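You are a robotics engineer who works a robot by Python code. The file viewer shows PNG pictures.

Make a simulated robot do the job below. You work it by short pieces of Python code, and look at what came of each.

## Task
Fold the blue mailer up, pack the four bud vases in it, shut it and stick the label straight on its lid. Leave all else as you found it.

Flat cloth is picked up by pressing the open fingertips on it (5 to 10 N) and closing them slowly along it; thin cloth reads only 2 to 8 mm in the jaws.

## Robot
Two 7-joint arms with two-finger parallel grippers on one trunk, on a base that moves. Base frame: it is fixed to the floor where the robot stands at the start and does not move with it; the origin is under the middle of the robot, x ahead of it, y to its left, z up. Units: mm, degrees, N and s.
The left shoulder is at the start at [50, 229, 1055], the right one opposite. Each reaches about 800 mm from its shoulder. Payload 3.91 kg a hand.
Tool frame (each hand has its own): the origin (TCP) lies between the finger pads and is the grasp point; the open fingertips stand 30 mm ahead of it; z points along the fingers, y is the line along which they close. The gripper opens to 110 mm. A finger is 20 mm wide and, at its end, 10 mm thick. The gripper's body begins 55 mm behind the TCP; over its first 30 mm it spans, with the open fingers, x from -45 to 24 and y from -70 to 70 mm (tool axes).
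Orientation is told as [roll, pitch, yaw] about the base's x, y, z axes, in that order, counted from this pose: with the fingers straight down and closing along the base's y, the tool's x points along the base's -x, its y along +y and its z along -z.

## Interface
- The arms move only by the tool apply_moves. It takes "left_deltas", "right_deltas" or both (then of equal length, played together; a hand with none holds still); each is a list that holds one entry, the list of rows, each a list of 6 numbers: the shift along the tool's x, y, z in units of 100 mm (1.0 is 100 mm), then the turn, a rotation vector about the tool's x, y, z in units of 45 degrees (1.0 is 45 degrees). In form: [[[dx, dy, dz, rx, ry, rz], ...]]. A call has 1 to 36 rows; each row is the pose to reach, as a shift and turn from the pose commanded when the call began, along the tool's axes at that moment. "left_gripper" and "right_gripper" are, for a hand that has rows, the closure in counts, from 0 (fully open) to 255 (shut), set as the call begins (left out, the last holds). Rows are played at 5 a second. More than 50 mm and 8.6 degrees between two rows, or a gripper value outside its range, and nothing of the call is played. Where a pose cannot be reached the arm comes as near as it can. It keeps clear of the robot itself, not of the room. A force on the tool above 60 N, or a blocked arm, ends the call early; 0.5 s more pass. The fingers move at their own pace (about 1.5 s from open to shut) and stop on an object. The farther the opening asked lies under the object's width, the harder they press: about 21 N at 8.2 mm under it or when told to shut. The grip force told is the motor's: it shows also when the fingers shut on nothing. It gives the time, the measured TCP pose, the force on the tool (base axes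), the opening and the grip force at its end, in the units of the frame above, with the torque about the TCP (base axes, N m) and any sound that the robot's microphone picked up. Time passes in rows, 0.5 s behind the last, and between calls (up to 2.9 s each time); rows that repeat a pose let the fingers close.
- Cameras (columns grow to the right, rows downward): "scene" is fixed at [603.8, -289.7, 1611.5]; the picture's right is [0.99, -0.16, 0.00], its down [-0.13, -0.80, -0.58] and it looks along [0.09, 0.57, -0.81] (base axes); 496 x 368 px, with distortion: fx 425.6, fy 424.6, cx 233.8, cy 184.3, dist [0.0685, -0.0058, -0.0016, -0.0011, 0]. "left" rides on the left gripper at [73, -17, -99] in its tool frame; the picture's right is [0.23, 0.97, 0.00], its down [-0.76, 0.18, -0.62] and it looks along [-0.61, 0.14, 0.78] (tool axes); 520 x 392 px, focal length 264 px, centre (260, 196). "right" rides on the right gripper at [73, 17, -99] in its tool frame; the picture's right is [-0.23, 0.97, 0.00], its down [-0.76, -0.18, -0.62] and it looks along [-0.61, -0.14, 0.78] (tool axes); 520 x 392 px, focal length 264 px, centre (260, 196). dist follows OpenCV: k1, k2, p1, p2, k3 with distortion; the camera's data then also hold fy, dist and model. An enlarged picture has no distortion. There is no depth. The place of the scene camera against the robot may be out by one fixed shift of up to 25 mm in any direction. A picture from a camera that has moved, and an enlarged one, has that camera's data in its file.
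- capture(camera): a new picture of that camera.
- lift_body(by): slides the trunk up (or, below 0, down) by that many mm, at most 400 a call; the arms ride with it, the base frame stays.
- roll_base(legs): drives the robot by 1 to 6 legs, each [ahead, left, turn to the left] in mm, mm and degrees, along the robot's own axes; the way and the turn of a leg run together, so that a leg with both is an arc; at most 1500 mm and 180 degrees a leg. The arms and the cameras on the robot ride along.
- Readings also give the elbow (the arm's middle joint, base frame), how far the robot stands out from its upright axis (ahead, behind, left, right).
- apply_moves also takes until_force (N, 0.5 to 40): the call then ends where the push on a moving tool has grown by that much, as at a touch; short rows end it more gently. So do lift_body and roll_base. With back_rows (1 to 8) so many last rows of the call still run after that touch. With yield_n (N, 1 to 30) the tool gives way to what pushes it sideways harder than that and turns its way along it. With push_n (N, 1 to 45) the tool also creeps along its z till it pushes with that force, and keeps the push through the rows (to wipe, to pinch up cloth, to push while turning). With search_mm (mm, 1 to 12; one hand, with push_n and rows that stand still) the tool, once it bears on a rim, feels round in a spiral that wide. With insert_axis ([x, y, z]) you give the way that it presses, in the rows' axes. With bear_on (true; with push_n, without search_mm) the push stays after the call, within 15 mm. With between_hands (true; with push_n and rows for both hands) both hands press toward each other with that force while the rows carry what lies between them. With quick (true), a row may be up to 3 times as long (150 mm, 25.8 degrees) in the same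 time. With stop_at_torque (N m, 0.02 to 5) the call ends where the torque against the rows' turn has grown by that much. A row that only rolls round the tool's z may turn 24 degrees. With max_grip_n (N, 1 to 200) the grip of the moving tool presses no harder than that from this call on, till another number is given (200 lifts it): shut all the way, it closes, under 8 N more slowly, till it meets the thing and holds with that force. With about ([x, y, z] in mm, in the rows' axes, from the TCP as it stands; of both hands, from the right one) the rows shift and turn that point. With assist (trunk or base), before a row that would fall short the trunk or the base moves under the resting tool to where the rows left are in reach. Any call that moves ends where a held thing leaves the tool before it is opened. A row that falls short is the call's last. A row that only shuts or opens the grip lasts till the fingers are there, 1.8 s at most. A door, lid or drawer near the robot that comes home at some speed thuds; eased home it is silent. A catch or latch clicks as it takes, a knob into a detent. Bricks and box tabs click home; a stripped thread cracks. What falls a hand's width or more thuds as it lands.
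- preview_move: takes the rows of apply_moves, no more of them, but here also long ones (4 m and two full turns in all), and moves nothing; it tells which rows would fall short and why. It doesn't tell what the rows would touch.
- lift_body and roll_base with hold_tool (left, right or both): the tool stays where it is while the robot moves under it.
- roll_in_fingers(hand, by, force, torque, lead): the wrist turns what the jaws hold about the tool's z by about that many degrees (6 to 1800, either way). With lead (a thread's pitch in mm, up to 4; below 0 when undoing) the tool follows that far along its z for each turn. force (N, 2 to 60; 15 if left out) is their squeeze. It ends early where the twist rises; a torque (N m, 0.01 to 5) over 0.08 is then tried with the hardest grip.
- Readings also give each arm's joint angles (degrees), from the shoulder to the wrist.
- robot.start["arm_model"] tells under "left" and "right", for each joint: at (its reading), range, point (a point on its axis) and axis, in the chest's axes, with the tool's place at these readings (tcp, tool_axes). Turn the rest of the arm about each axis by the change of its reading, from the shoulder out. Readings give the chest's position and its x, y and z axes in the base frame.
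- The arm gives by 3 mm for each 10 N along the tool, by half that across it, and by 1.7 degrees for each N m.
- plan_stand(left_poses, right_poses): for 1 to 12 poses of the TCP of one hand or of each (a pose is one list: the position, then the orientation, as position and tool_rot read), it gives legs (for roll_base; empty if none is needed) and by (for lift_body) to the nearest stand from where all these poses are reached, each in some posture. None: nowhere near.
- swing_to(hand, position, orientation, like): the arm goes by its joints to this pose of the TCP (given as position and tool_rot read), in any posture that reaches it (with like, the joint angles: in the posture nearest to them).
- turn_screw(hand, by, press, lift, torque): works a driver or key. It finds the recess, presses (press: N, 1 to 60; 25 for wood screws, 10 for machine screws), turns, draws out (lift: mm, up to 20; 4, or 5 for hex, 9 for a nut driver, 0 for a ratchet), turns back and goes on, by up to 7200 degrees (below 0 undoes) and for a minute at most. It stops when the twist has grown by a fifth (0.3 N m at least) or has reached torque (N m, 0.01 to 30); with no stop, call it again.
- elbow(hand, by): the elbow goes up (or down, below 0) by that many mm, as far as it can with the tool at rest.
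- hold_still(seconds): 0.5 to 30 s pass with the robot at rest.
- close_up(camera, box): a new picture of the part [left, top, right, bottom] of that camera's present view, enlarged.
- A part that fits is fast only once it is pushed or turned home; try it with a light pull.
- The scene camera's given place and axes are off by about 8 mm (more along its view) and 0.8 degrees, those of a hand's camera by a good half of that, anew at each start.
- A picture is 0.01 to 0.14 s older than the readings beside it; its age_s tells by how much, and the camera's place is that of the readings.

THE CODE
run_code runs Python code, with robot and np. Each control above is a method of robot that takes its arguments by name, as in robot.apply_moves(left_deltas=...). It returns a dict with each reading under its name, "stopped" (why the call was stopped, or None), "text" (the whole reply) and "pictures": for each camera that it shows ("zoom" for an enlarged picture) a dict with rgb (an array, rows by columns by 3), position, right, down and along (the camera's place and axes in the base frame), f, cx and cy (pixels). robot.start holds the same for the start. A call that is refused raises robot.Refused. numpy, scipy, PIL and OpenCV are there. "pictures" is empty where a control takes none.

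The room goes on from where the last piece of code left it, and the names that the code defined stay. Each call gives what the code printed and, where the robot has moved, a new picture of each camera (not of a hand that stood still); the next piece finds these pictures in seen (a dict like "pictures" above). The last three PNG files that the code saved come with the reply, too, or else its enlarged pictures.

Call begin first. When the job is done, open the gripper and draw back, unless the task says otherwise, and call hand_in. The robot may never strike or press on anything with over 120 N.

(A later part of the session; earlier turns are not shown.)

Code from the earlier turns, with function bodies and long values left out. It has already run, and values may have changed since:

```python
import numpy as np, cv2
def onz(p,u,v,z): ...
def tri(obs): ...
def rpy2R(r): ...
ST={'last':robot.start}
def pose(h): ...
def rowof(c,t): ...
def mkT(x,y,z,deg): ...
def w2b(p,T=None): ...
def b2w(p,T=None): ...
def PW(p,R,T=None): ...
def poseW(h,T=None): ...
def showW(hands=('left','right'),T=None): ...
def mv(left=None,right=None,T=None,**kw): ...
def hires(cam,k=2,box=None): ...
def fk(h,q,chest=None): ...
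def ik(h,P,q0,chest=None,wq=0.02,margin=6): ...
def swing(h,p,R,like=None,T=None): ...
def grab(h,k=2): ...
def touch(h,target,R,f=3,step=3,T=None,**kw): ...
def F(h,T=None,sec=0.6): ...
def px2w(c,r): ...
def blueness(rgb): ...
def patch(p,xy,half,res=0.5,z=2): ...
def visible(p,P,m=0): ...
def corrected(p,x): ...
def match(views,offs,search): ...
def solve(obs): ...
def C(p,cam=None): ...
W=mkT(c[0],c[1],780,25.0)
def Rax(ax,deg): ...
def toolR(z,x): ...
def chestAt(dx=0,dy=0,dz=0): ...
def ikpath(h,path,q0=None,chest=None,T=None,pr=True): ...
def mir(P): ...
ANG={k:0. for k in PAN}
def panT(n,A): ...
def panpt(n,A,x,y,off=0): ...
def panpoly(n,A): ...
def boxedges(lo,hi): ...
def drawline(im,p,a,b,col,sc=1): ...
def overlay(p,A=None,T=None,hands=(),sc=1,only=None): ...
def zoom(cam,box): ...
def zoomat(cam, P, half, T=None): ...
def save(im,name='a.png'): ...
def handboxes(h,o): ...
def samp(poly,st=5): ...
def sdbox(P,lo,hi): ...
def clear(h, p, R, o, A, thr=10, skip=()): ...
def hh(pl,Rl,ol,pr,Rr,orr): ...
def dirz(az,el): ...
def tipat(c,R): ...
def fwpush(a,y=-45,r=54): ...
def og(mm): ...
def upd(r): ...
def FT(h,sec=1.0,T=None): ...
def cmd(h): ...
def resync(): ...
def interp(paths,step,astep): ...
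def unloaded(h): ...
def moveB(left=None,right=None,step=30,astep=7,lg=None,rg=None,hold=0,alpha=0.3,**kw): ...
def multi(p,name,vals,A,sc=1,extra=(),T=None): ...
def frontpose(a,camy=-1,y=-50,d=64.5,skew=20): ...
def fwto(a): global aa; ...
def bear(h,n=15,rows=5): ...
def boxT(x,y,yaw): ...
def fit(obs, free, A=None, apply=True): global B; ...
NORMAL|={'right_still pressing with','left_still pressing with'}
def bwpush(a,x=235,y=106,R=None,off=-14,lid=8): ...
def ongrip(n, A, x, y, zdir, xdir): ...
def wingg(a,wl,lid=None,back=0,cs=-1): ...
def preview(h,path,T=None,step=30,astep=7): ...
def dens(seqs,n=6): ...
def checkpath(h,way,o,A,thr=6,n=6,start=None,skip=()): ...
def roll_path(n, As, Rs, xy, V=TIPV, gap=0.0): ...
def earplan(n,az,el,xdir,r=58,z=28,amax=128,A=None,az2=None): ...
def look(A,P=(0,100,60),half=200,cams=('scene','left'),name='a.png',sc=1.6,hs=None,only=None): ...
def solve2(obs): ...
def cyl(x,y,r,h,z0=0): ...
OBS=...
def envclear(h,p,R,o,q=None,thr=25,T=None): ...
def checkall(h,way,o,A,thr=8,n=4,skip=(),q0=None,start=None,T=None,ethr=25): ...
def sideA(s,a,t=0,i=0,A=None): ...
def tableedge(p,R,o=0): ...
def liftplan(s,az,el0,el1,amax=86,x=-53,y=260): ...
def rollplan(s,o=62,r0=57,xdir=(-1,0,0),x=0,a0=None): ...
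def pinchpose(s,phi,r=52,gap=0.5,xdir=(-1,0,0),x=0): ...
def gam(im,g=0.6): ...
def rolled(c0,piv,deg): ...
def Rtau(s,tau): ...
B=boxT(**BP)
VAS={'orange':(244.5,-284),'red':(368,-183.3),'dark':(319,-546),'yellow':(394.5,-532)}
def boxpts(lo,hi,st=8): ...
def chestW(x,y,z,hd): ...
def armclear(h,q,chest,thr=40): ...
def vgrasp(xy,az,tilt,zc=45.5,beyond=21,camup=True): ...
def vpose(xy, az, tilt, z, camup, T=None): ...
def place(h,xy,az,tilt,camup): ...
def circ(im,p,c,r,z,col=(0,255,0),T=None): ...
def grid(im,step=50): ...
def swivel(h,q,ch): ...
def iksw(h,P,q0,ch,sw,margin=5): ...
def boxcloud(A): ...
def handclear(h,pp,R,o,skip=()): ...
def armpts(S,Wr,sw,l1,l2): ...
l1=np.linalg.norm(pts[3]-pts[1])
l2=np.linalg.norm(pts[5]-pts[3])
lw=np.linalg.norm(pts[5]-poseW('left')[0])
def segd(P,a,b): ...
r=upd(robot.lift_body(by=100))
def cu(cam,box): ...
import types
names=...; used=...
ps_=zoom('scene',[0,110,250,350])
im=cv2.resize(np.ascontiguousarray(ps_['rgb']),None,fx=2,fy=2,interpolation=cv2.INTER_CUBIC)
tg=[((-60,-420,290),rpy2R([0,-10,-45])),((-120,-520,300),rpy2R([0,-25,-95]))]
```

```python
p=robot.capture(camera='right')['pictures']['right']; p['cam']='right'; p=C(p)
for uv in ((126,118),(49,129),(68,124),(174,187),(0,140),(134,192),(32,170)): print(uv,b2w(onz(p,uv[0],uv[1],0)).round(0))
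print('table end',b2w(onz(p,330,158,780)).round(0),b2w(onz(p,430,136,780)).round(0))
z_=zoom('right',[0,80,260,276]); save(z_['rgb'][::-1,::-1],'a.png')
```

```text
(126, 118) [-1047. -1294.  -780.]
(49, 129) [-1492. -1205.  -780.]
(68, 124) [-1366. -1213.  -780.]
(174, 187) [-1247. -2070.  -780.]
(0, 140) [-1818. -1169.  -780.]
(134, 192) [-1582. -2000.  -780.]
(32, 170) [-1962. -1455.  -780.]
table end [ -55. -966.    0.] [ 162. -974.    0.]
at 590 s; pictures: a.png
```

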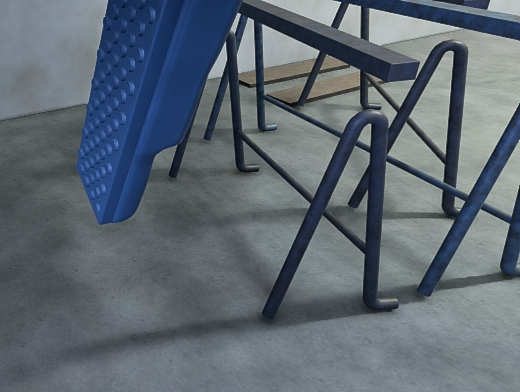

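```python
mv(right=[((-70,-440,280),rpy2R([0,-10,-45])),((-60,-420,240),rpy2R([0,0,0]))],step=30,astep=8,hold=1)
def axisW():
    r=ST['last']; cR=W[:3,:3].T@np.array(r['chest axes']).T; return b2w(r['chest position']).round(1), round(float(np.degrees(np.arctan2(cR[1,0],cR[0,0]))),1)
print(axisW())
r=upd(robot.roll_base(legs=[[8,-378,0]])); resync(); print(axisW()); showW()
```

```text
(array([-309.2,    0.6,  453.1]), 0.3)
(array([-298.8, -377.9,  452.4]), 0.3)
t 596.6 stopped None
  left [ 29.6 -81.3 400.4] [  0.   -9.8 -50. ] F [ 0.1 -0.  -0.4] open 47.9 g 0.1 J [74, 75, -42, 127, 107, -108, 4] elb [-159.  146.  440.]
  right [ -49.8 -799.2  240.4] [-0.1  0.3 -0.4] F [-0.4 -0.4 -0.6] open 46.4 g 0.1 J [41, 113, -58, 134, 94, -69, 26] elb [-309. -902.  540.]
at 597 s; pictures: scene, right, left
```

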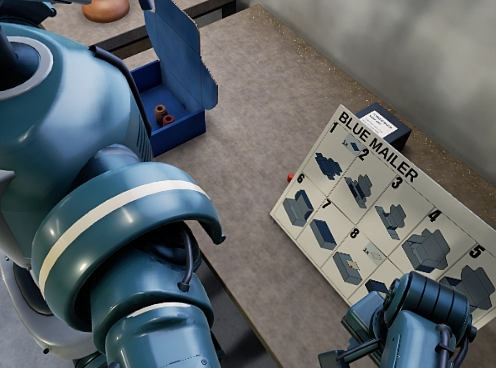

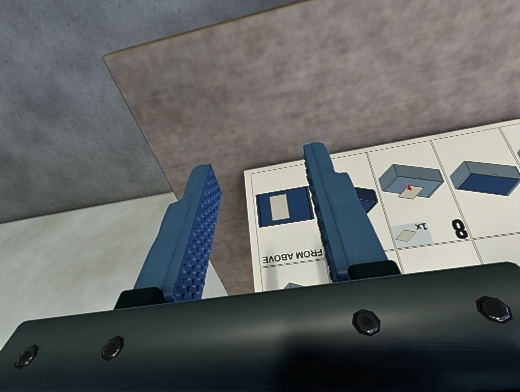

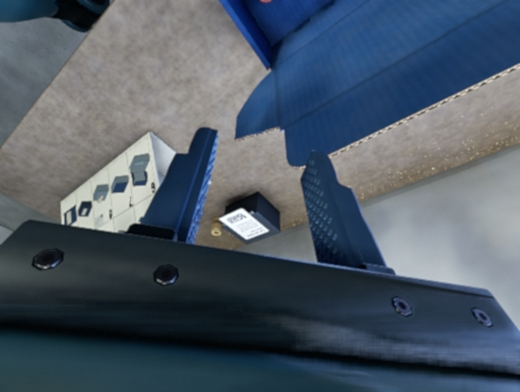

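```python
z1=zoom('right',[240,160,360,250]); z2=zoom('right',[360,140,520,260])
save(np.hstack([z1['rgb'][::-1,::-1],z2['rgb'][::-1,::-1]]),'a.png')
r=upd(robot.roll_base(legs=[[0,0,-45]])); resync(); print(axisW()); showW()
```

```text
!! stops so far: 1 | stopped in leg 1: the robot was blocked (the scanner: something stands in the base's way); the commanded pose is now the measured one
(array([-298.7, -378.1,  452.4]), -11.8)
t 600.8 stopped stopped in leg 1: the robot was blocked (the scanner: something stands in the base's way); the commanded pose is now the measured one
  left [  85.4 -156.6  400.7] [  0.   -9.8 -62. ] F [ 0.3 -0.7  0. ] open 47.9 g 0.1 J [74, 75, -42, 127, 107, -108, 4] elb [-52. 101. 443.]
  right [-143.4 -842.7  240.1] [ -0.1   0.3 -12.4] F [ 0.5 -0.4 -0.6] open 46.4 g 0.0 J [41, 113, -58, 134, 94, -69, 26] elb [-419. -884.  542.]
at 601 s; pictures: scene, right, left, a.png
```

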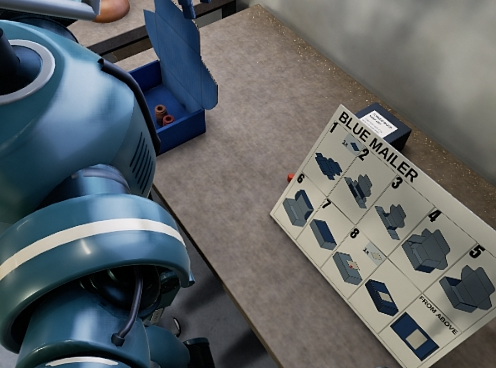

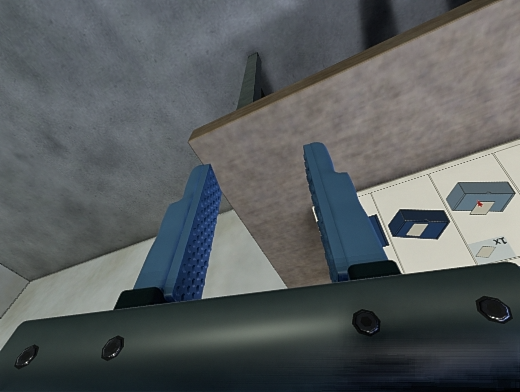

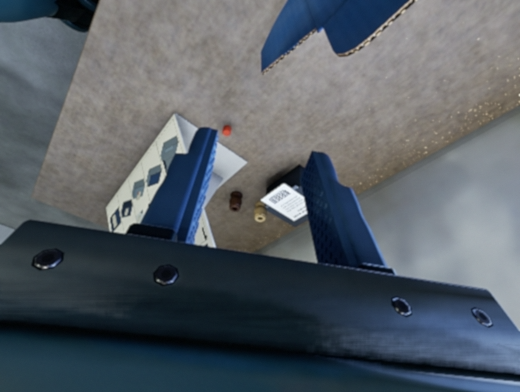

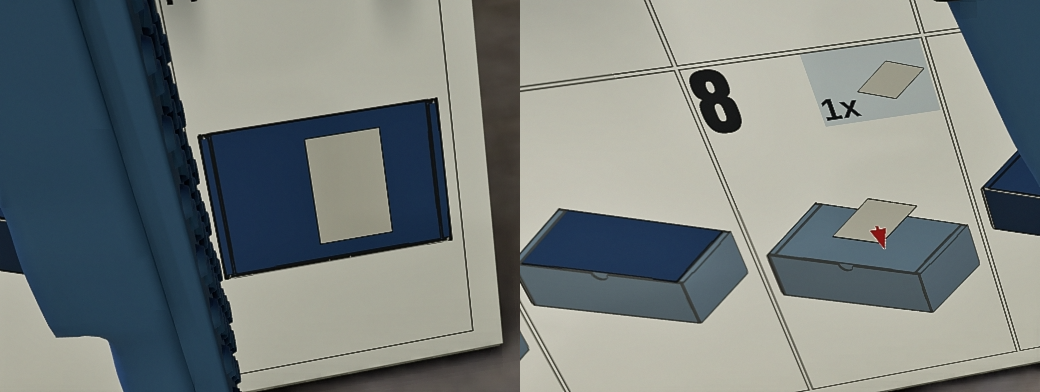

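```python
def evalstand(S,optsD,optsY,sws=(-90,-105,-120),pr=True):
    row=[]
    for nm,opts in (('dark',optsD),('yellow',optsY)):
        best=(-99,)
        for az,tl in opts:
            pp,R=vpose(VAS[nm],az,tl,0,True); Wr=pp-lw*R[:,2]; c=[]
            for sw in sws:
                E=armpts(S,Wr,sw,l1,l2)
                if E is None or np.linalg.norm(Wr-S)>598: c=[(-99,-99)]; break
                c.append((segd(OBS['sheet'],E,Wr)-48,min(segd(OBS['box'],E,Wr)-48,segd(OBS['box'],S,E)-65)))
            c=np.array(c).min(0); hc=HC[(nm,az,tl)]; sc=min(c[0],c[1]-10,hc+5)
            if sc>best[0]: best=(round(sc),az,tl,'sh',round(c[0]),'box',round(c[1]),'hand',hc,round(np.linalg.norm(Wr-S)))
        row.append(best)
    return row
oD=[(az,tl) for az in (-130,-115,-100,-90) for tl in (15,20,25,30,34)]; oY=[(az,tl) for az in (-100,-85,-70,-55) for tl in (15,20,25,29)]
HC={}
for nm,opts in (('dark',oD),('yellow',oY)):
    for az,tl in opts: HC[(nm,az,tl)]=handclear('left',*vpose(VAS[nm],az,tl,0,True),46,(nm,'dark','box'))[1]
for sx in (-205,-115):
  for cz in (300,350,400,450):
    for sy in (-250,-300,-350,-400):
        print(sx,cz,sy,evalstand(np.array([sx,sy,cz]),oD,oY))
```

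```text
-205 300 -250 [(9, -100, 25, 'sh', 9, 'box', 28, 'hand', 19.1, 582), (19, -70, 29, 'sh', 24, 'box', 44, 'hand', 13.7, 598)]
-205 300 -300 [(15, -115, 34, 'sh', 19, 'box', 62, 'hand', 9.7, 596), (19, -70, 29, 'sh', 25, 'box', 41, 'hand', 13.7, 584)]
-205 300 -350 [(18, -100, 30, 'sh', 18, 'box', 28, 'hand', 15.4, 555), (19, -70, 29, 'sh', 21, 'box', 49, 'hand', 13.7, 575)]
-205 300 -400 [(17, -90, 34, 'sh', 19, 'box', 27, 'hand', 14.2, 531), (12, -70, 29, 'sh', 12, 'box', 65, 'hand', 13.7, 570)]
-205 350 -250 [(17, -100, 30, 'sh', 17, 'box', 38, 'hand', 15.4, 588), (11, -55, 29, 'sh', 11, 'box', 41, 'hand', 9.8, 588)]
-205 350 -300 [(16, -100, 30, 'sh', 16, 'box', 38, 'hand', 15.4, 574), (16, -70, 29, 'sh', 16, 'box', 64, 'hand', 13.7, 592)]
-205 350 -350 [(17, -90, 34, 'sh', 20, 'box', 27, 'hand', 14.2, 545), (13, -70, 29, 'sh', 13, 'box', 70, 'hand', 13.7, 583)]
-205 350 -400 [(13, -90, 34, 'sh', 13, 'box', 46, 'hand', 14.2, 541), (4, -70, 29, 'sh', 4, 'box', 86, 'hand', 13.7, 578)]
-205 400 -250 [(19, -90, 34, 'sh', 21, 'box', 38, 'hand', 14.2, 582), (-99,)]
-205 400 -300 [(19, -90, 34, 'sh', 19, 'box', 40, 'hand', 14.2, 569), (2, -55, 29, 'sh', 2, 'box', 71, 'hand', 9.8, 585)]
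-205 400 -350 [(14, -90, 34, 'sh', 14, 'box', 52, 'hand', 14.2, 560), (1, -70, 29, 'sh', 1, 'box', 104, 'hand', 13.7, 595)]
-205 400 -400 [(7, -90, 34, 'sh', 7, 'box', 72, 'hand', 14.2, 555), (-6, -70, 29, 'sh', -6, 'box', 117, 'hand', 13.7, 590)]
-205 450 -250 [(-99,), (-99,)]
-205 450 -300 [(10, -90, 34, 'sh', 10, 'box', 81, 'hand', 14.2, 586), (-99,)]
-205 450 -350 [(5, -90, 34, 'sh', 5, 'box', 88, 'hand', 14.2, 578), (-14, -55, 29, 'sh', -14, 'box', 117, 'hand', 9.8, 592)]
-205 450 -400 [(-1, -90, 34, 'sh', -1, 'box', 105, 'hand', 14.2, 573), (-20, -55, 29, 'sh', -20, 'box', 129, 'hand', 9.8, 585)]
-115 300 -250 [(3, -130, 15, 'sh', 27, 'box', 13, 'hand', 30.0, 536), (17, -100, 15, 'sh', 49, 'box', 27, 'hand', 29.9, 569)]
-115 300 -300 [(15, -130, 15, 'sh', 25, 'box', 25, 'hand', 30.0, 514), (27, -100, 15, 'sh', 48, 'box', 37, 'hand', 29.9, 551)]
-115 300 -350 [(23, -130, 20, 'sh', 30, 'box', 33, 'hand', 28.5, 504), (35, -100, 15, 'sh', 43, 'box', 51, 'hand', 29.9, 537)]
-115 300 -400 [(27, -130, 25, 'sh', 31, 'box', 37, 'hand', 23.0, 502), (33, -85, 15, 'sh', 33, 'box', 49, 'hand', 32.9, 513)]
-115 350 -250 [(19, -130, 15, 'sh', 19, 'box', 30, 'hand', 30.0, 543), (35, -100, 15, 'sh', 40, 'box', 49, 'hand', 29.9, 576)]
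-115 350 -300 [(21, -130, 20, 'sh', 28, 'box', 31, 'hand', 28.5, 528), (35, -100, 15, 'sh', 39, 'box', 52, 'hand', 29.9, 558)]
-115 350 -350 [(26, -130, 25, 'sh', 33, 'box', 36, 'hand', 23.0, 521), (33, -85, 15, 'sh', 33, 'box', 48, 'hand', 32.9, 530)]
-115 350 -400 [(24, -130, 25, 'sh', 24, 'box', 46, 'hand', 23.0, 511), (32, -85, 20, 'sh', 34, 'box', 44, 'hand', 27.1, 518)]
-115 400 -250 [(28, -130, 25, 'sh', 31, 'box', 50, 'hand', 23.0, 566), (32, -85, 20, 'sh', 45, 'box', 49, 'hand', 27.1, 567)]
-115 400 -300 [(28, -130, 25, 'sh', 29, 'box', 49, 'hand', 23.0, 548), (32, -85, 20, 'sh', 41, 'box', 47, 'hand', 27.1, 551)]
-115 400 -350 [(23, -130, 25, 'sh', 23, 'box', 51, 'hand', 23.0, 534), (32, -85, 20, 'sh', 34, 'box', 49, 'hand', 27.1, 538)]
-115 400 -400 [(21, -115, 30, 'sh', 28, 'box', 33, 'hand', 15.6, 512), (25, -85, 25, 'sh', 34, 'box', 48, 'hand', 19.6, 529)]
-115 450 -250 [(25, -115, 25, 'sh', 27, 'box', 54, 'hand', 20.3, 561), (32, -85, 20, 'sh', 35, 'box', 83, 'hand', 27.1, 583)]
-115 450 -300 [(24, -115, 25, 'sh', 24, 'box', 49, 'hand', 20.3, 544), (32, -85, 20, 'sh', 32, 'box', 76, 'hand', 27.1, 567)]
-115 450 -350 [(21, -115, 30, 'sh', 28, 'box', 49, 'hand', 15.6, 538), (25, -85, 20, 'sh', 25, 'box', 77, 'hand', 27.1, 555)]
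-115 450 -400 [(18, -100, 30, 'sh', 18, 'box', 39, 'hand', 15.4, 506), (23, -85, 25, 'sh', 23, 'box', 77, 'hand', 19.6, 547)]
at 601 s; pictures: none, as the robot has not moved
```

```python
def goto(x,y,hd,**kw):
    p,h0=axisW(); d=Rax('z',-h0)@np.array([x-p[0],y-p[1],0]); legs=[]
    if np.hypot(d[0],d[1])>2: legs.append([float(d[0]),float(d[1]),0])
    if abs(hd-h0)>0.4: legs.append([0,0,float(hd-h0)])
    r=upd(robot.roll_base(legs=legs,**kw)); resync(); print(axisW(),r['stands out']); return r
goto(-360,-378,0)
goto(-360,-1000,0)
mv(right=[((-120,-1440,280),rpy2R([0,-20,0]))],step=30,astep=8,hold=2); showW()
```

```text
  !! stops so far: 1
(array([-362.1, -379.8,  452.5]), 0.0) [384.0, 295.0, 594.0, 586.0]
  !! stops so far: 1
(array([-359.3, -998.1,  452.2]), 0.3) [384.0, 295.0, 594.0, 587.0]
  !! stops so far: 1
t 609.6 stopped None
  left [ -27.7 -699.4  399.8] [ -0.   -9.9 -50. ] F [-0.7  1.2 -1.2] open 47.9 g 0.0 J [74, 75, -42, 127, 107, -108, 4] elb [-219. -473.  441.]
  right [ -119.  -1438.8   280.5] [ -0.2 -20.2  -0.3] F [-0.8 -0.2  0.4] open 46.4 g 0.1 J [53, 133, -70, 141, 95, -47, 13] elb [ -459. -1468.   576.]
at 610 s; pictures: scene, right, left
```

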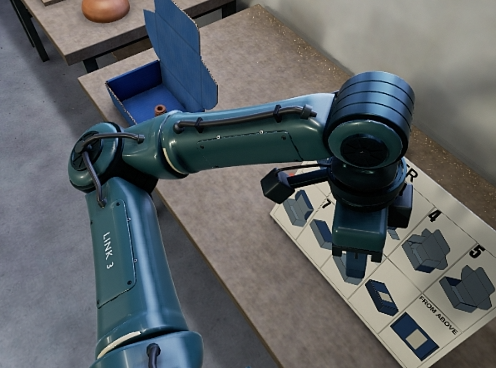

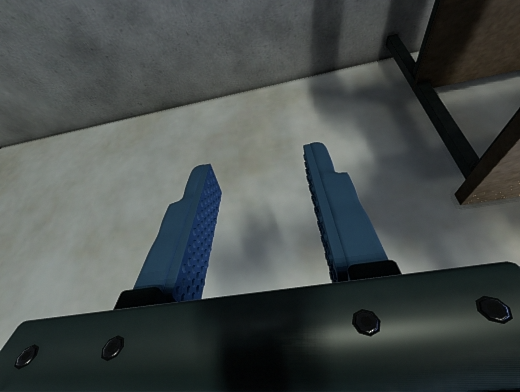

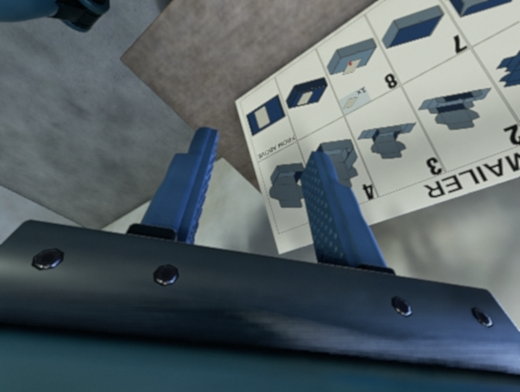

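```python
p=robot.capture(camera='right')['pictures']['right']; p['cam']='right'; p=C(p)
print('wall',[b2w(onz(p,u,v,0)).round(0) for u,v in ((2,148),(200,102),(385,60))])
print('table corner',b2w(onz(p,460,204,780)).round(0),b2w(onz(p,519,137,780)).round(0),'foot',b2w(onz(p,390,36,0)).round(0))
pl=robot.capture(camera='left')['pictures']['left']; pl['cam']='left'; pl=C(pl)
print('front corner',b2w(onz(pl,121,59,780)).round(0),b2w(onz(pl,215,157,780)).round(0),'sheet',b2w(onz(pl,235,100,783)).round(0),b2w(onz(pl,279,254,780+265)).round(0))
OBS['wall']=np.array([[552,y,z] for y in np.arange(-1700,200,25) for z in np.arange(0,700,25)],float)
for ax0,ay0,cz in ((0,-1190,400),(-30,-1190,400),(0,-1220,370),(0,-1190,450)):
    ch=chestW(ax0,ay0,cz,90); print('stand',ax0,ay0,cz); q=[66,19,-61,51,52,-73,23]
    for nm,az,tl in (('dark',90,20),('yellow',80,20)):
        for z in (0,120):
            pp,R=vpose(VAS[nm],az,tl,z,False); out=[]
            for sw in (95,118):
                q,e=iksw('right',PW(pp,R),q,ch,sw); out.append((round(e,1),armclear('right',q,ch,80)))
            print('  ',nm,z,q.round(0).astype(int),out,handclear('right',pp,R,46,('dark',nm)))
```

```text
wall [array([  572., -3004.,  -780.]), array([  583., -1823.,  -780.]), array([ 597., -935., -780.])]
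table corner [ 545. -979.    0.] [ 270. -977.    0.] foot [ 489. -933. -780.]
front corner [-104. -968.    0.] [ 153. -988.    0.] sheet [  71. -854.    3.] [ 222. -857.  265.]
stand 0 -1190 400
   dark 0 [ 56  33 -53  59  52 -70  17] [(np.float64(0.0), {'fore:sheet': 50.4}), (np.float64(0.0), {'fore:sheet': 50.5})] ('fin-:yellow', 23.9)
   dark 120 [ 67  38 -53  67  57 -83  20] [(np.float64(0.0), {'fore:wall': 79.8, 'upper:wall': 67.8}), (np.float64(0.0), {})] ('body:sheet', 26.0)
   yellow 0 [ 60  33 -52  45  53 -66  15] [(np.float64(0.0), {}), (np.float64(0.0), {})] ('tip+:disp', 40.1)
   yellow 120 [ 70  39 -53  55  57 -81  19] [(np.float64(0.0), {'fore:wall': 78.5, 'upper:wall': 66.5}), (np.float64(0.0), {})] ('body:wall', 89.5)
stand -30 -1190 400
   dark 0 [ 56  35 -51  56  54 -69  13] [(np.float64(0.0), {'fore:sheet': 50.5}), (np.float64(0.0), {'fore:sheet': 50.5, 'upper:sheet': 74.5})] ('fin-:yellow', 23.9)
   dark 120 [ 67  40 -52  65  58 -82  16] [(np.float64(0.0), {}), (np.float64(0.0), {})] ('body:sheet', 26.0)
   yellow 0 [ 61  34 -51  40  55 -65  10] [(np.float64(0.0), {}), (np.float64(0.0), {'upper:sheet': 68.3})] ('tip+:disp', 40.1)
   yellow 120 [ 70  40 -53  51  58 -79  14] [(np.float64(0.0), {}), (np.float64(0.0), {})] ('body:wall', 89.5)
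stand 0 -1220 370
   dark 0 [ 64  29 -55  49  55 -70  13] [(np.float64(0.0), {'fore:sheet': 50.5}), (np.float64(0.0), {'fore:sheet': 50.5})] ('fin-:yellow', 23.9)
   dark 120 [ 74  33 -56  56  59 -83  16] [(np.float64(0.0), {}), (np.float64(0.0), {})] ('body:sheet', 26.0)
   yellow 0 [ 69  27 -56  30  57 -65   9] [(np.float64(0.0), {'upper:sheet': 79.4}), (np.float64(0.0), {'upper:sheet': 69.3})] ('tip+:disp', 40.1)
   yellow 120 [ 78  32 -57  40  59 -79  13] [(np.float64(0.0), {}), (np.float64(0.0), {})] ('body:wall', 89.5)
stand 0 -1190 450
   dark 0 [ 53  30 -53  51  51 -63  15] [(np.float64(0.0), {'fore:sheet': 50.4}), (np.float64(0.0), {'fore:sheet': 50.5})] ('fin-:yellow', 23.9)
   dark 120 [ 62  37 -53  65  55 -78  20] [(np.float64(0.0), {'upper:wall': 73.1}), (np.float64(0.0), {})] ('body:sheet', 26.0)
   yellow 0 [ 58  29 -52  35  54 -59  11] [(np.float64(0.0), {}), (np.float64(0.0), {})] ('tip+:disp', 40.1)
   yellow 120 [ 65  37 -52  53  55 -75  18] [(np.float64(0.0), {'upper:wall': 72.8}), (np.float64(0.0), {})] ('body:wall', 89.5)
at 610 s; pictures: none, as the robot has not moved
```

```python
def robotT():
    p,h0=axisW(); T=np.eye(4); T[:3,:3]=W[:3,:3]@Rax('z',h0); T[:3,3]=w2b([p[0],p[1],0]); return T
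goto(-360,-1300,0)
T=robotT()
mv(right=[((330,-380,320),rpy2R([0,-20,0])),((500,-310,380),rpy2R([0,-20,0]))],T=T,step=30,astep=8,hold=1,rg=og(48)); showW(T=T)
goto(-200,-1300,90); showW()
```

```text
!! stops so far: 1
(array([ -360.5, -1298.3,   452.2]), 0.3) [384.0, 295.0, 595.0, 533.0]
  !! stops so far: 1
t 615.7 stopped None
  left [331.5 295.5 400. ] [  0.   -9.9 -50.3] F [-0.4  0.5  0.3] open 47.9 g 0.0 J [74, 75, -42, 127, 107, -108, 4] elb [145. 526. 442.]
  right [ 501.  -309.7  380. ] [ -0.1 -20.    0. ] F [ 1.1  0.2 -0.5] open 48.4 g 0.0 J [71, 54, -45, 104, 71, -106, 38] elb [ 236. -478.  404.]
  !! stops so far: 1
(array([ -201. , -1300. ,   454.1]), 89.5) [524.0, 295.0, 594.0, 547.0]
t 620.8 stopped None
  left [-494.8 -965.5  400.2] [-0.  -9.9 39.2] F [-0.4 -0.1 -0.8] open 47.9 g 0.0 J [74, 75, -42, 127, 107, -108, 4] elb [ -723. -1157.   442.]
  right [ 113.9 -799.9  379.9] [ -0.1 -20.   89.4] F [ 0.3  0.2 -0.7] open 48.4 g 0.1 J [71, 54, -45, 104, 71, -106, 38] elb [  274. -1067.   406.]
at 621 s; pictures: scene, right, left
```

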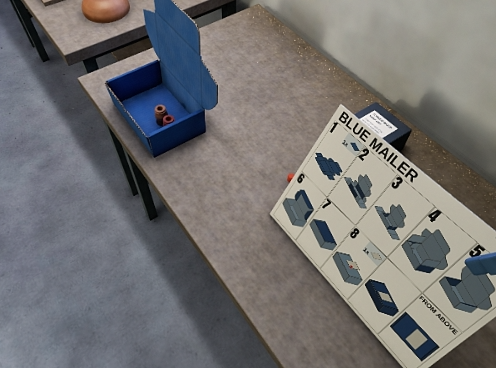

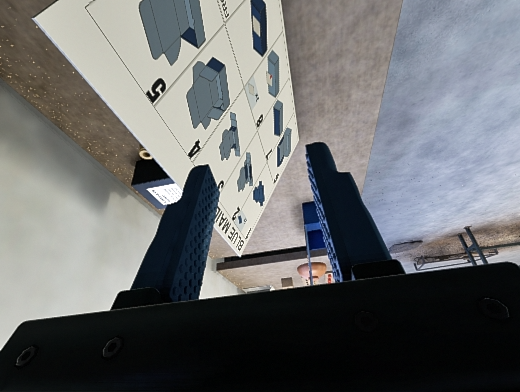

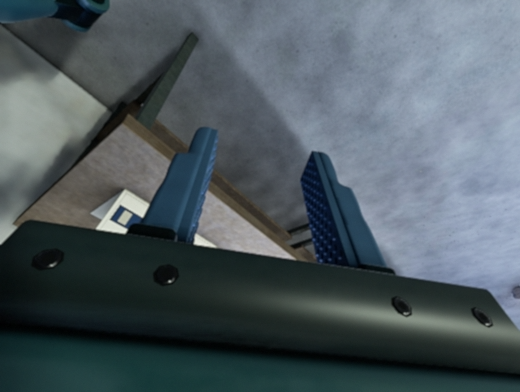

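```python
T=robotT()
mv(right=[((600,-330,350),rpy2R([0,-20,0]))],T=T,step=30,astep=8,hold=1); showW(('right',)); print(ST['last']['stands out'])
if ST['last']['stands out'][3]<520:
    goto(-25,-1300,90); goto(-25,-1205,90); showW(('right',))
```

```text
!! stops so far: 1
t 622.2 stopped None
  right [ 131.7 -704.6  349.8] [ -0.  -20.   89.4] F [-0.1 -0.4 -0.3] open 48.4 g 0.1 J [75, 44, -50, 78, 62, -98, 24] elb [  235. -1023.   405.]
[620.0, 295.0, 594.0, 503.0]
  !! stops so far: 1
(array([  -25.8, -1298.6,   454.8]), 90.1) [620.0, 295.0, 594.0, 503.0]
  !! stops so far: 2 | stopped in leg 1: the robot was blocked (the scanner: something stands in the base's way); the commanded pose is now the measured one
(array([  -26.1, -1244.5,   452.7]), 90.1) [621.0, 295.0, 594.0, 503.0]
t 628.2 stopped stopped in leg 1: the robot was blocked (the scanner: something stands in the base's way); the commanded pose is now the measured one
  right [ 300.9 -645.3  350. ] [ -0.  -20.   90.2] F [-1.3 -0.2 -0.4] open 48.4 g 0.0 J [75, 44, -50, 78, 62, -98, 24] elb [ 406. -962.  405.]
at 628 s; pictures: scene, right, left
```

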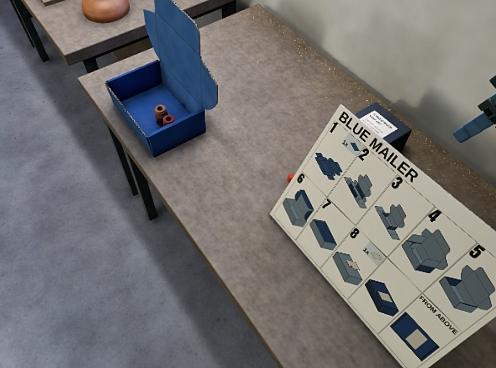

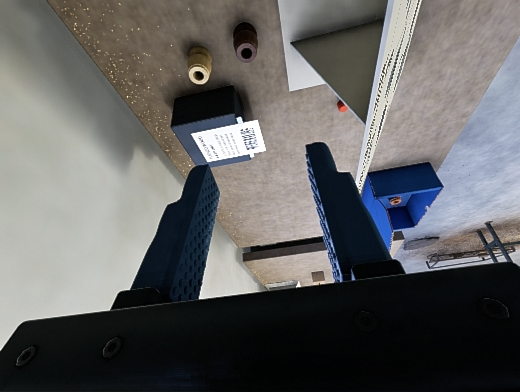

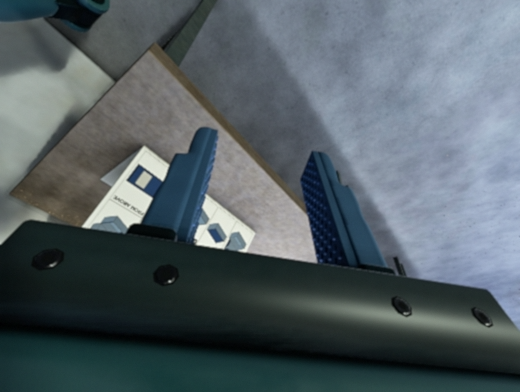

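```python
for ax0,ay0,cz in ((25,-1248,340),(25,-1248,310)):
    ch=chestW(ax0,ay0,cz,90); print('stand',ax0,ay0,cz); q=[66,19,-61,51,52,-73,23]
    for nm,az,tl in (('dark',90,28),('dark',110,28),('yellow',80,30),('yellow',80,34)):
        for z in (0,80):
            pp,R=vpose(VAS[nm],az,tl,z,False); out=[]
            for sw in (95,125):
                q,e=iksw('right',PW(pp,R),q,ch,sw); out.append((round(e,1),armclear('right',q,ch,80)))
            print('  ',nm,az,tl,z,q.round(0).astype(int),out,handclear('right',pp,R,46,('dark',nm)))
p1=zoomat('right',[357,-540,30],110); im=np.ascontiguousarray(p1['rgb']).copy()
for nm in ('dark','yellow'): circ(im,p1,VAS[nm],17.5,0); circ(im,p1,VAS[nm],14,48,(255,255,0))
save(np.hstack([p1['rgb'],im]),'a.png')
```

```text
stand 25 -1248 340
   dark 90 28 0 [ 62  27 -49  52  46 -67  16] [(np.float64(0.0), {'fore:sheet': 53.7}), (np.float64(0.0), {'fore:sheet': 53.7})] ('fin-:yellow', 24.6)
   dark 90 28 80 [ 69  29 -49  57  49 -77  17] [(np.float64(0.0), {'fore:sheet': 58.7}), (np.float64(0.0), {'fore:sheet': 58.7})] ('body:sheet', 27.8)
   dark 110 28 0 [ 64  28 -48  46  59 -66 -12] [(np.float64(0.0), {}), (np.float64(0.0), {})] ('fin-:yellow', 21.0)
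   dark 110 28 80 [ 70  30 -49  51  61 -74  -9] [(np.float64(0.0), {'upper:wall': 76.4}), (np.float64(0.0), {})] ('body:sheet', 46.2)
   yellow 80 30 0 [ 65  28 -48  41  45 -62  17] [(np.float64(0.0), {}), (np.float64(0.0), {})] ('tip+:disp', 39.9)
   yellow 80 30 80 [ 71  31 -49  47  47 -72  18] [(np.float64(0.0), {'upper:wall': 75.5}), (np.float64(0.0), {})] ('tip+:disp', 62.7)
   yellow 80 34 0 [ 61  30 -46  48  42 -60  20] [(np.float64(0.0), {'upper:wall': 75.3}), (np.float64(0.0), {})] ('tip+:disp', 40.0)
   yellow 80 34 80 [ 68  33 -47  54  45 -70  21] [(np.float64(0.0), {'fore:wall': 73.3, 'upper:wall': 61.3}), (np.float64(0.0), {})] ('tip+:disp', 63.3)
stand 25 -1248 310
   dark 90 28 0 [ 65  28 -49  54  47 -71  17] [(np.float64(0.0), {'fore:sheet': 53.7}), (np.float64(0.0), {'fore:sheet': 53.7})] ('fin-:yellow', 24.6)
   dark 90 28 80 [ 72  29 -49  57  50 -79  17] [(np.float64(0.0), {'fore:sheet': 58.7, 'upper:wall': 78.8}), (np.float64(0.0), {'fore:sheet': 58.7})] ('body:sheet', 27.8)
   dark 110 28 0 [ 66  29 -48  49  60 -69 -10] [(np.float64(0.0), {}), (np.float64(0.0), {})] ('fin-:yellow', 21.0)
   dark 110 28 80 [ 74  30 -49  52  62 -77  -8] [(np.float64(0.0), {'upper:wall': 75.1}), (np.float64(0.0), {})] ('body:sheet', 46.2)
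   yellow 80 30 0 [ 67  29 -48  45  46 -66  18] [(np.float64(0.0), {}), (np.float64(0.0), {})] ('tip+:disp', 39.9)
   yellow 80 30 80 [ 74  31 -49  48  48 -75  18] [(np.float64(0.0), {'upper:wall': 73.8}), (np.float64(0.0), {})] ('tip+:disp', 62.7)
   yellow 80 34 0 [ 63  31 -46  51  43 -64  21] [(np.float64(0.0), {'upper:wall': 68.1}), (np.float64(0.0), {})] ('tip+:disp', 40.0)
   yellow 80 34 80 [ 71  33 -48  54  46 -73  21] [(np.float64(0.0), {'fore:wall': 71.5, 'upper:wall': 59.5}), (np.float64(0.0), {})] ('tip+:disp', 63.3)
at 628 s; pictures: a.png
```

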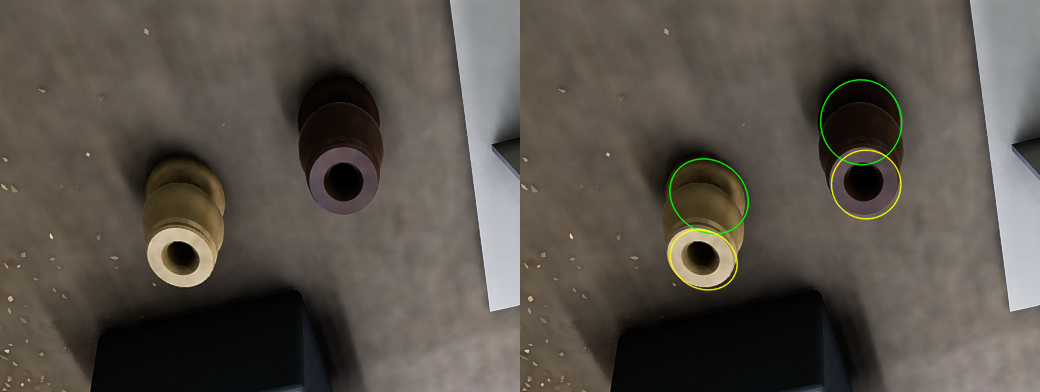

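```python
for nm,uv in (('dark',(343,181)),('yellow',(180,258))): print(nm,b2w(onz(p1,*uv,780+48)).round(1))
mv(right=[((315,-580,335),rpy2R([0,-25,95]))],step=25,hold=1); showW(('right',)); print(ST['last']['stands out'])
goto(20,-1250,90); showW(('right',))
r=upd(robot.lift_body(by=-125)); resync(); print(axisW()); showW(('right',)); print(ST['last']['stands out'])
```

```text
dark [ 319.6 -547.9   48. ]
yellow [ 395.5 -533.3   48. ]
  !! stops so far: 2
t 629.3 stopped None
  right [ 315.  -578.7  334.1] [  0.1 -25.1  94.8] F [-0.2  0.5  0.2] open 48.4 g 0.0 J [77, 36, -50, 59, 59, -86, 9] elb [ 373. -938.  410.]
[688.0, 295.0, 594.0, 472.0]
  !! stops so far: 2
(array([   19.8, -1249.7,   453.5]), 90.1) [687.0, 295.0, 594.0, 473.0]
t 630.7 stopped None
  right [ 361.5 -586.3  334.7] [  0.  -25.1  94.8] F [-0.7 -0.2  0.7] open 48.4 g 0.0 J [77, 37, -50, 60, 59, -86, 9] elb [ 418. -944.  410.]
  !! stops so far: 2
(array([   19.5, -1248.4,   329.7]), 90.1)
t 632.8 stopped None
  right [ 360.8 -585.5  210.4] [ -0.1 -25.   94.8] F [-0.1  0.4  0. ] open 48.4 g 0.2 J [77, 36, -50, 60, 59, -86, 9] elb [ 417. -946.  281.]
[687.0, 295.0, 594.0, 472.0]
at 633 s; pictures: scene, right, left
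```

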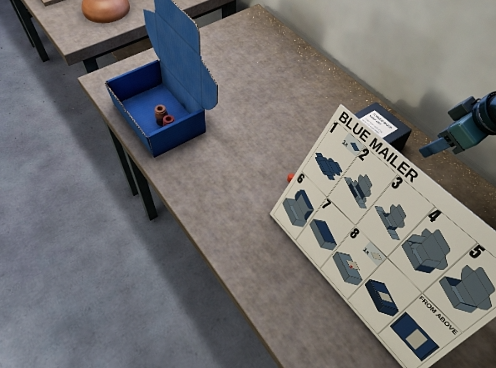

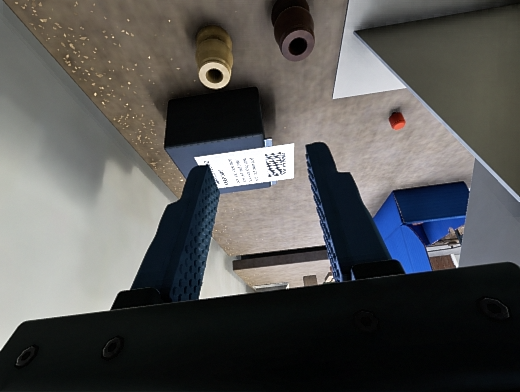

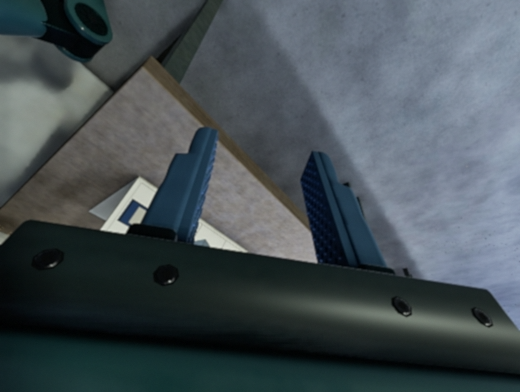

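```python
LABP=[zoomat('right',[380,-412,76],80)]
dk=(319.6,-547.9)
way=[vpose(dk,98,25,60,False),vpose(dk,98,25,0,False)]
sv=OBS.pop('dark'); checkall('right',way,48,None,T=W,ethr=40)
mv(right=way[:1],step=20,hold=2); showW(('right',))
LABP.append(zoomat('right',[380,-412,76],80))
p1=zoomat('right',[dk[0],dk[1],35],70); im=np.ascontiguousarray(p1['rgb']).copy(); circ(im,p1,dk,17.5,0); circ(im,p1,dk,14,48,(255,255,0))
save(np.hstack([p1['rgb'],im]),'a.png'); save(np.hstack([l['rgb'] for l in LABP]),'b.png')
```

```text
right worst {'tip-:yellow': 25.6, 'fin-:yellow': 22.6, 'tip+:plate': 36.0} ik err 0.0 qmin [ 67.  28. -53.  47.  56. -84.   4.] qmax [ 75.  35. -50.  59.  58. -69.   9.]
  !! stops so far: 2
t 634.2 stopped None
  right [ 322.2 -558.7  123.9] [  0.  -24.9  97.7] F [-0.1  0.   0.2] open 48.4 g 0.1 J [71, 29, -51, 50, 56, -76, 5] elb [ 382. -931.  256.]
at 634 s; pictures: scene, right, a.png, b.png
```

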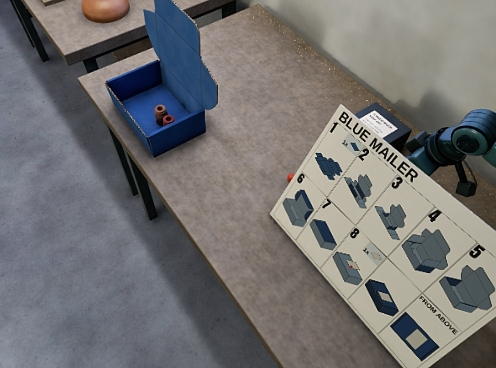

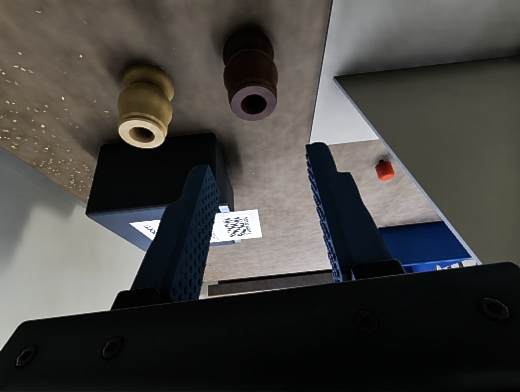

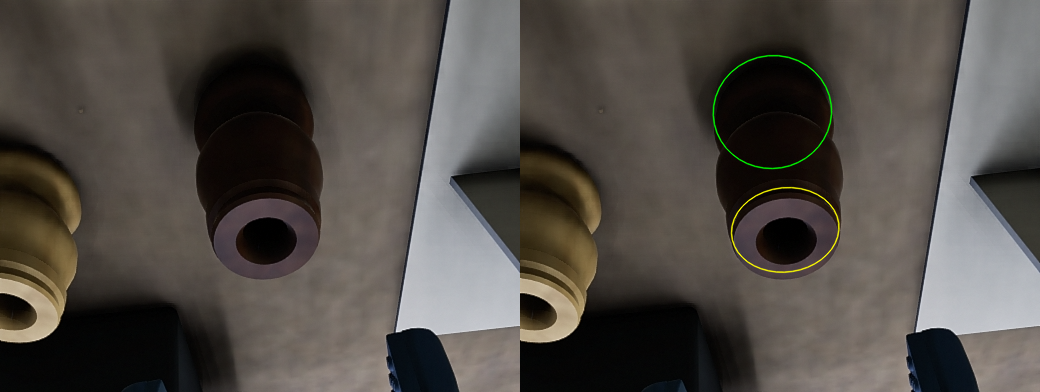

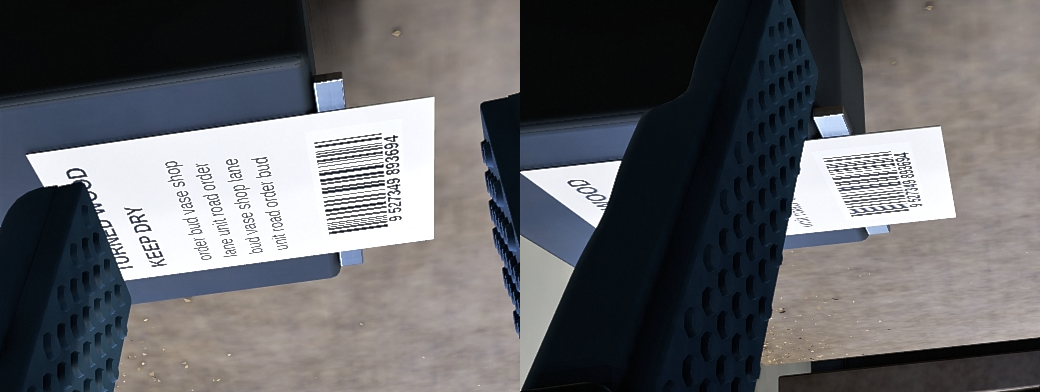

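```python
print(b2w(onz(p1,266,239,780+49)).round(1))
for uv1,uv2 in (((435,97),(421,126)),((434,239),(436,217))):
    X,e=tri([(LABP[0],*uv1),(LABP[1],*uv2)]); print('label corner',b2w(X).round(1),e)
def pick(xy,az,tl):
    mv(right=[vpose(xy,az,tl,22,False)],step=12,rg=og(48))
    r=mv(right=[vpose(xy,az,tl,0,False)],step=5,hold=2,until_force=4); showW(('right',))
    if r['stopped']: return
    pp,R=b2w(cmd('right')[0]),W[:3,:3].T@cmd('right')[1]
    mv(right=[(pp,R)],rg=255,hold=7,max_grip_n=10); showW(('right',))
    mv(right=[(pp+[0,0,30],R)],step=8,hold=2); showW(('right',))
    p1=zoomat('right',[xy[0],xy[1],60],70); save(p1['rgb'],'a.png')
dk=(319.3,-547.0)
pick(dk,98,25)
```

```text
[ 319.5 -546.7   49. ]
label corner [ 326.8 -448.    74.7] [0.9, 0.9]
label corner [ 327.9 -371.1   74.9] [0.8, 0.8]
  !! stops so far: 2
  !! stops so far: 2
t 636.9 stopped None
  right [ 320.9 -555.6   63.3] [  0.  -25.   98.2] F [ 0.2 -0.5 -0.1] open 48.4 g 0.1 J [66, 27, -51, 46, 55, -69, 3] elb [ 373. -933.  229.]
  !! stops so far: 2
t 639.7 stopped None
  right [ 321.1 -555.7   63.6] [  0.  -25.   98.2] F [-0.  -0.3 -0.9] open 31.5 g 9.5 J [66, 27, -51, 46, 55, -69, 3] elb [ 373. -933.  229.]
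  !! stops so far: 2
t 641.0 stopped None
  right [ 320.3 -556.6   94.8] [  0.  -25.   98.2] F [-0.1  0.3 -0.3] open 31.5 g 9.7 J [68, 28, -50, 49, 55, -73, 4] elb [ 377. -935.  238.]
at 641 s; pictures: scene, right, a.png
```

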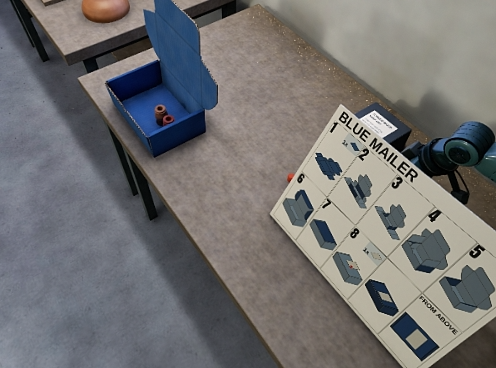

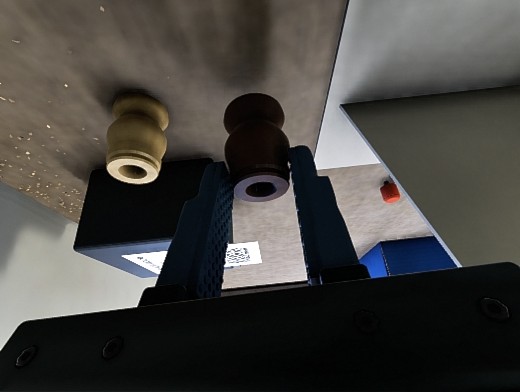

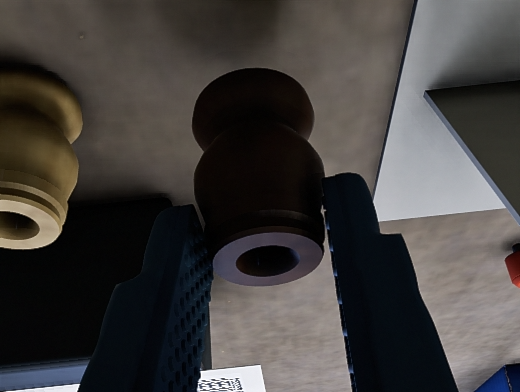

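```python
def upd(r):
    if 'left_position' in r: ST['last']=r
    ex=[l for l in r['text'].split('\n') if l.strip() and l.split(':')[0] not in NORMAL and not l.startswith('stops so far')]
    ST['extra']=ex
    if ex: print('  !!',' | '.join(ex)[:600])
    return r
def leave_end(tl):
    mv(right=[vpose((350,-560),95,tl,90,False),vpose((355,-570),92,tl,190,False)],step=20,hold=1); showW(('right',))
    upd(robot.lift_body(by=125)); resync(); showW(('right',))
    goto(-200,-1300,90); showW(('right',))
    T=robotT()
    mv(right=[vpose((480,-300),0,tl,315,False)],T=T,step=25,hold=1)
    goto(-360,-1300,90); goto(-360,-1300,0); showW(('right',))
leave_end(25)
```

```text
t 643.4 stopped None
  right [ 354.  -581.7  253.5] [  0.1 -25.2  91.7] F [ 1.1  0.6 -0.4] open 31.5 g 9.4 J [82, 33, -49, 56, 57, -91, 11] elb [ 408. -933.  307.]
t 645.4 stopped None
  right [ 356.2 -580.7  378.2] [  0.1 -25.1  91.8] F [-0.3 -0.5 -0.6] open 31.5 g 9.9 J [83, 34, -51, 56, 58, -90, 11] elb [ 410. -933.  433.]
(array([ -201.3, -1300.5,   450.3]), 90.1) [691.0, 295.0, 594.0, 460.0]
t 648.1 stopped None
  right [ 134.2 -630.   378. ] [  0.1 -25.2  91.8] F [-0.5  0.4 -1.5] open 31.5 g 9.6 J [83, 34, -51, 56, 58, -90, 11] elb [ 186. -984.  432.]
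(array([ -362.5, -1300.5,   447.2]), 90.0) [490.0, 295.0, 594.0, 562.0]
(array([ -358.8, -1299.7,   447.6]), -0.2) [490.0, 295.0, 593.0, 563.0]
t 657.1 stopped None
  right [  107.9 -1601.6   380.6] [  0.1 -24.7  -0.3] F [ 0.6  0.3 -0.7] open 31.5 g 10.0 J [68, 59, -42, 115, 72, -104, 44] elb [ -150. -1792.   401.]
at 657 s; pictures: scene, right, left
```

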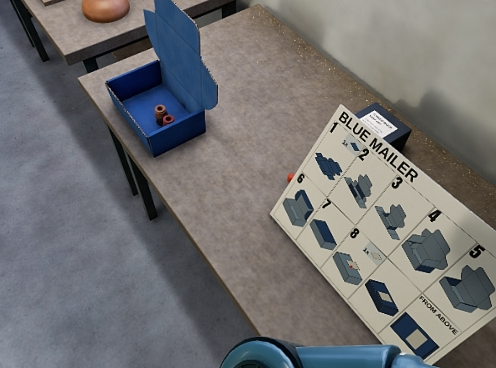

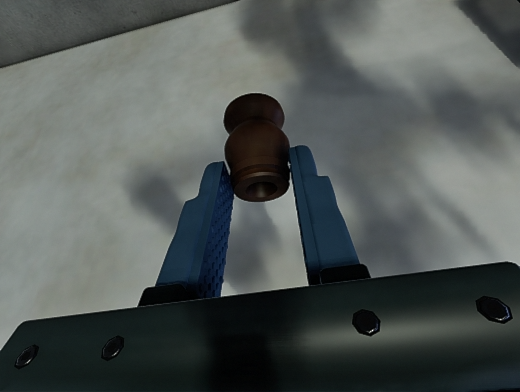

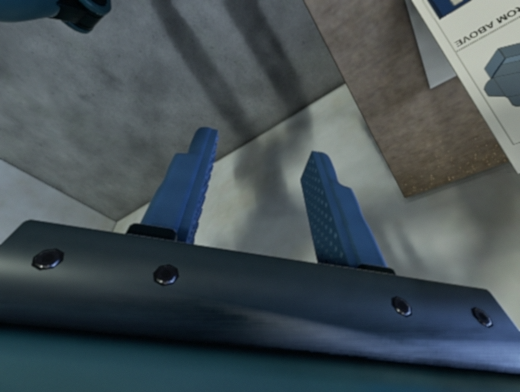

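```python
goto(-360,0,0); goto(-320,0,0)
upd(robot.lift_body(by=-90)); resync(); print(axisW()); showW()
OBS.pop('box',None)
def packway(y,tl): return [vpose((90,-295),35,tl,140,False),vpose((40,-270),60,tl,110,False),vpose((10,-200),80,tl,105,False),vpose((-2,y),90,tl,105,False,B),vpose((0,y),90,tl,14,False,B),vpose((0,y),90,tl,2,False,B)]
way=packway(23,25); checkall('right',way,48,ANG,thr=25,T=W)
ps=look(ANG,(0,0,80),200,cams=('scene',),sc=2)
```

```text
(array([-368.1,    2.8,  448.1]), 0.5) [490.0, 295.0, 594.0, 562.0]
(array([-319.1,   -2.2,  447.8]), -0.1) [491.0, 295.0, 593.0, 563.0]
(array([-3.208e+02, -1.000e-01,  3.564e+02]), -0.0)
t 671.4 stopped None
  left [ 11.7 296.9 311.2] [ -0.   -9.9 -50.3] F [-0.3  0.9 -1. ] open 47.9 g 0.0 J [77, 75, -44, 126, 108, -109, 4] elb [-175.  525.  352.]
  right [ 146.7 -300.5  292.3] [  0.  -24.7  -0.3] F [-0.9  0.1  0.1] open 31.5 g 10.0 J [68, 59, -42, 115, 72, -104, 44] elb [-105. -489.  309.]
right worst {'body:lid': 11.8, 'body:tuck': 20.1, 'cam:sr': 21.6, 'cam:tr': 21.6, 'cam:efr': 24.9, 'cam:ir': 22.2} ik err 0.0 qmin [ 43.  27. -71. 119.  63. -98. -25.] qmax [ 63.  87. -40. 135.  95. -67.  36.]
at 671 s; pictures: scene, right, left, a.png
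```

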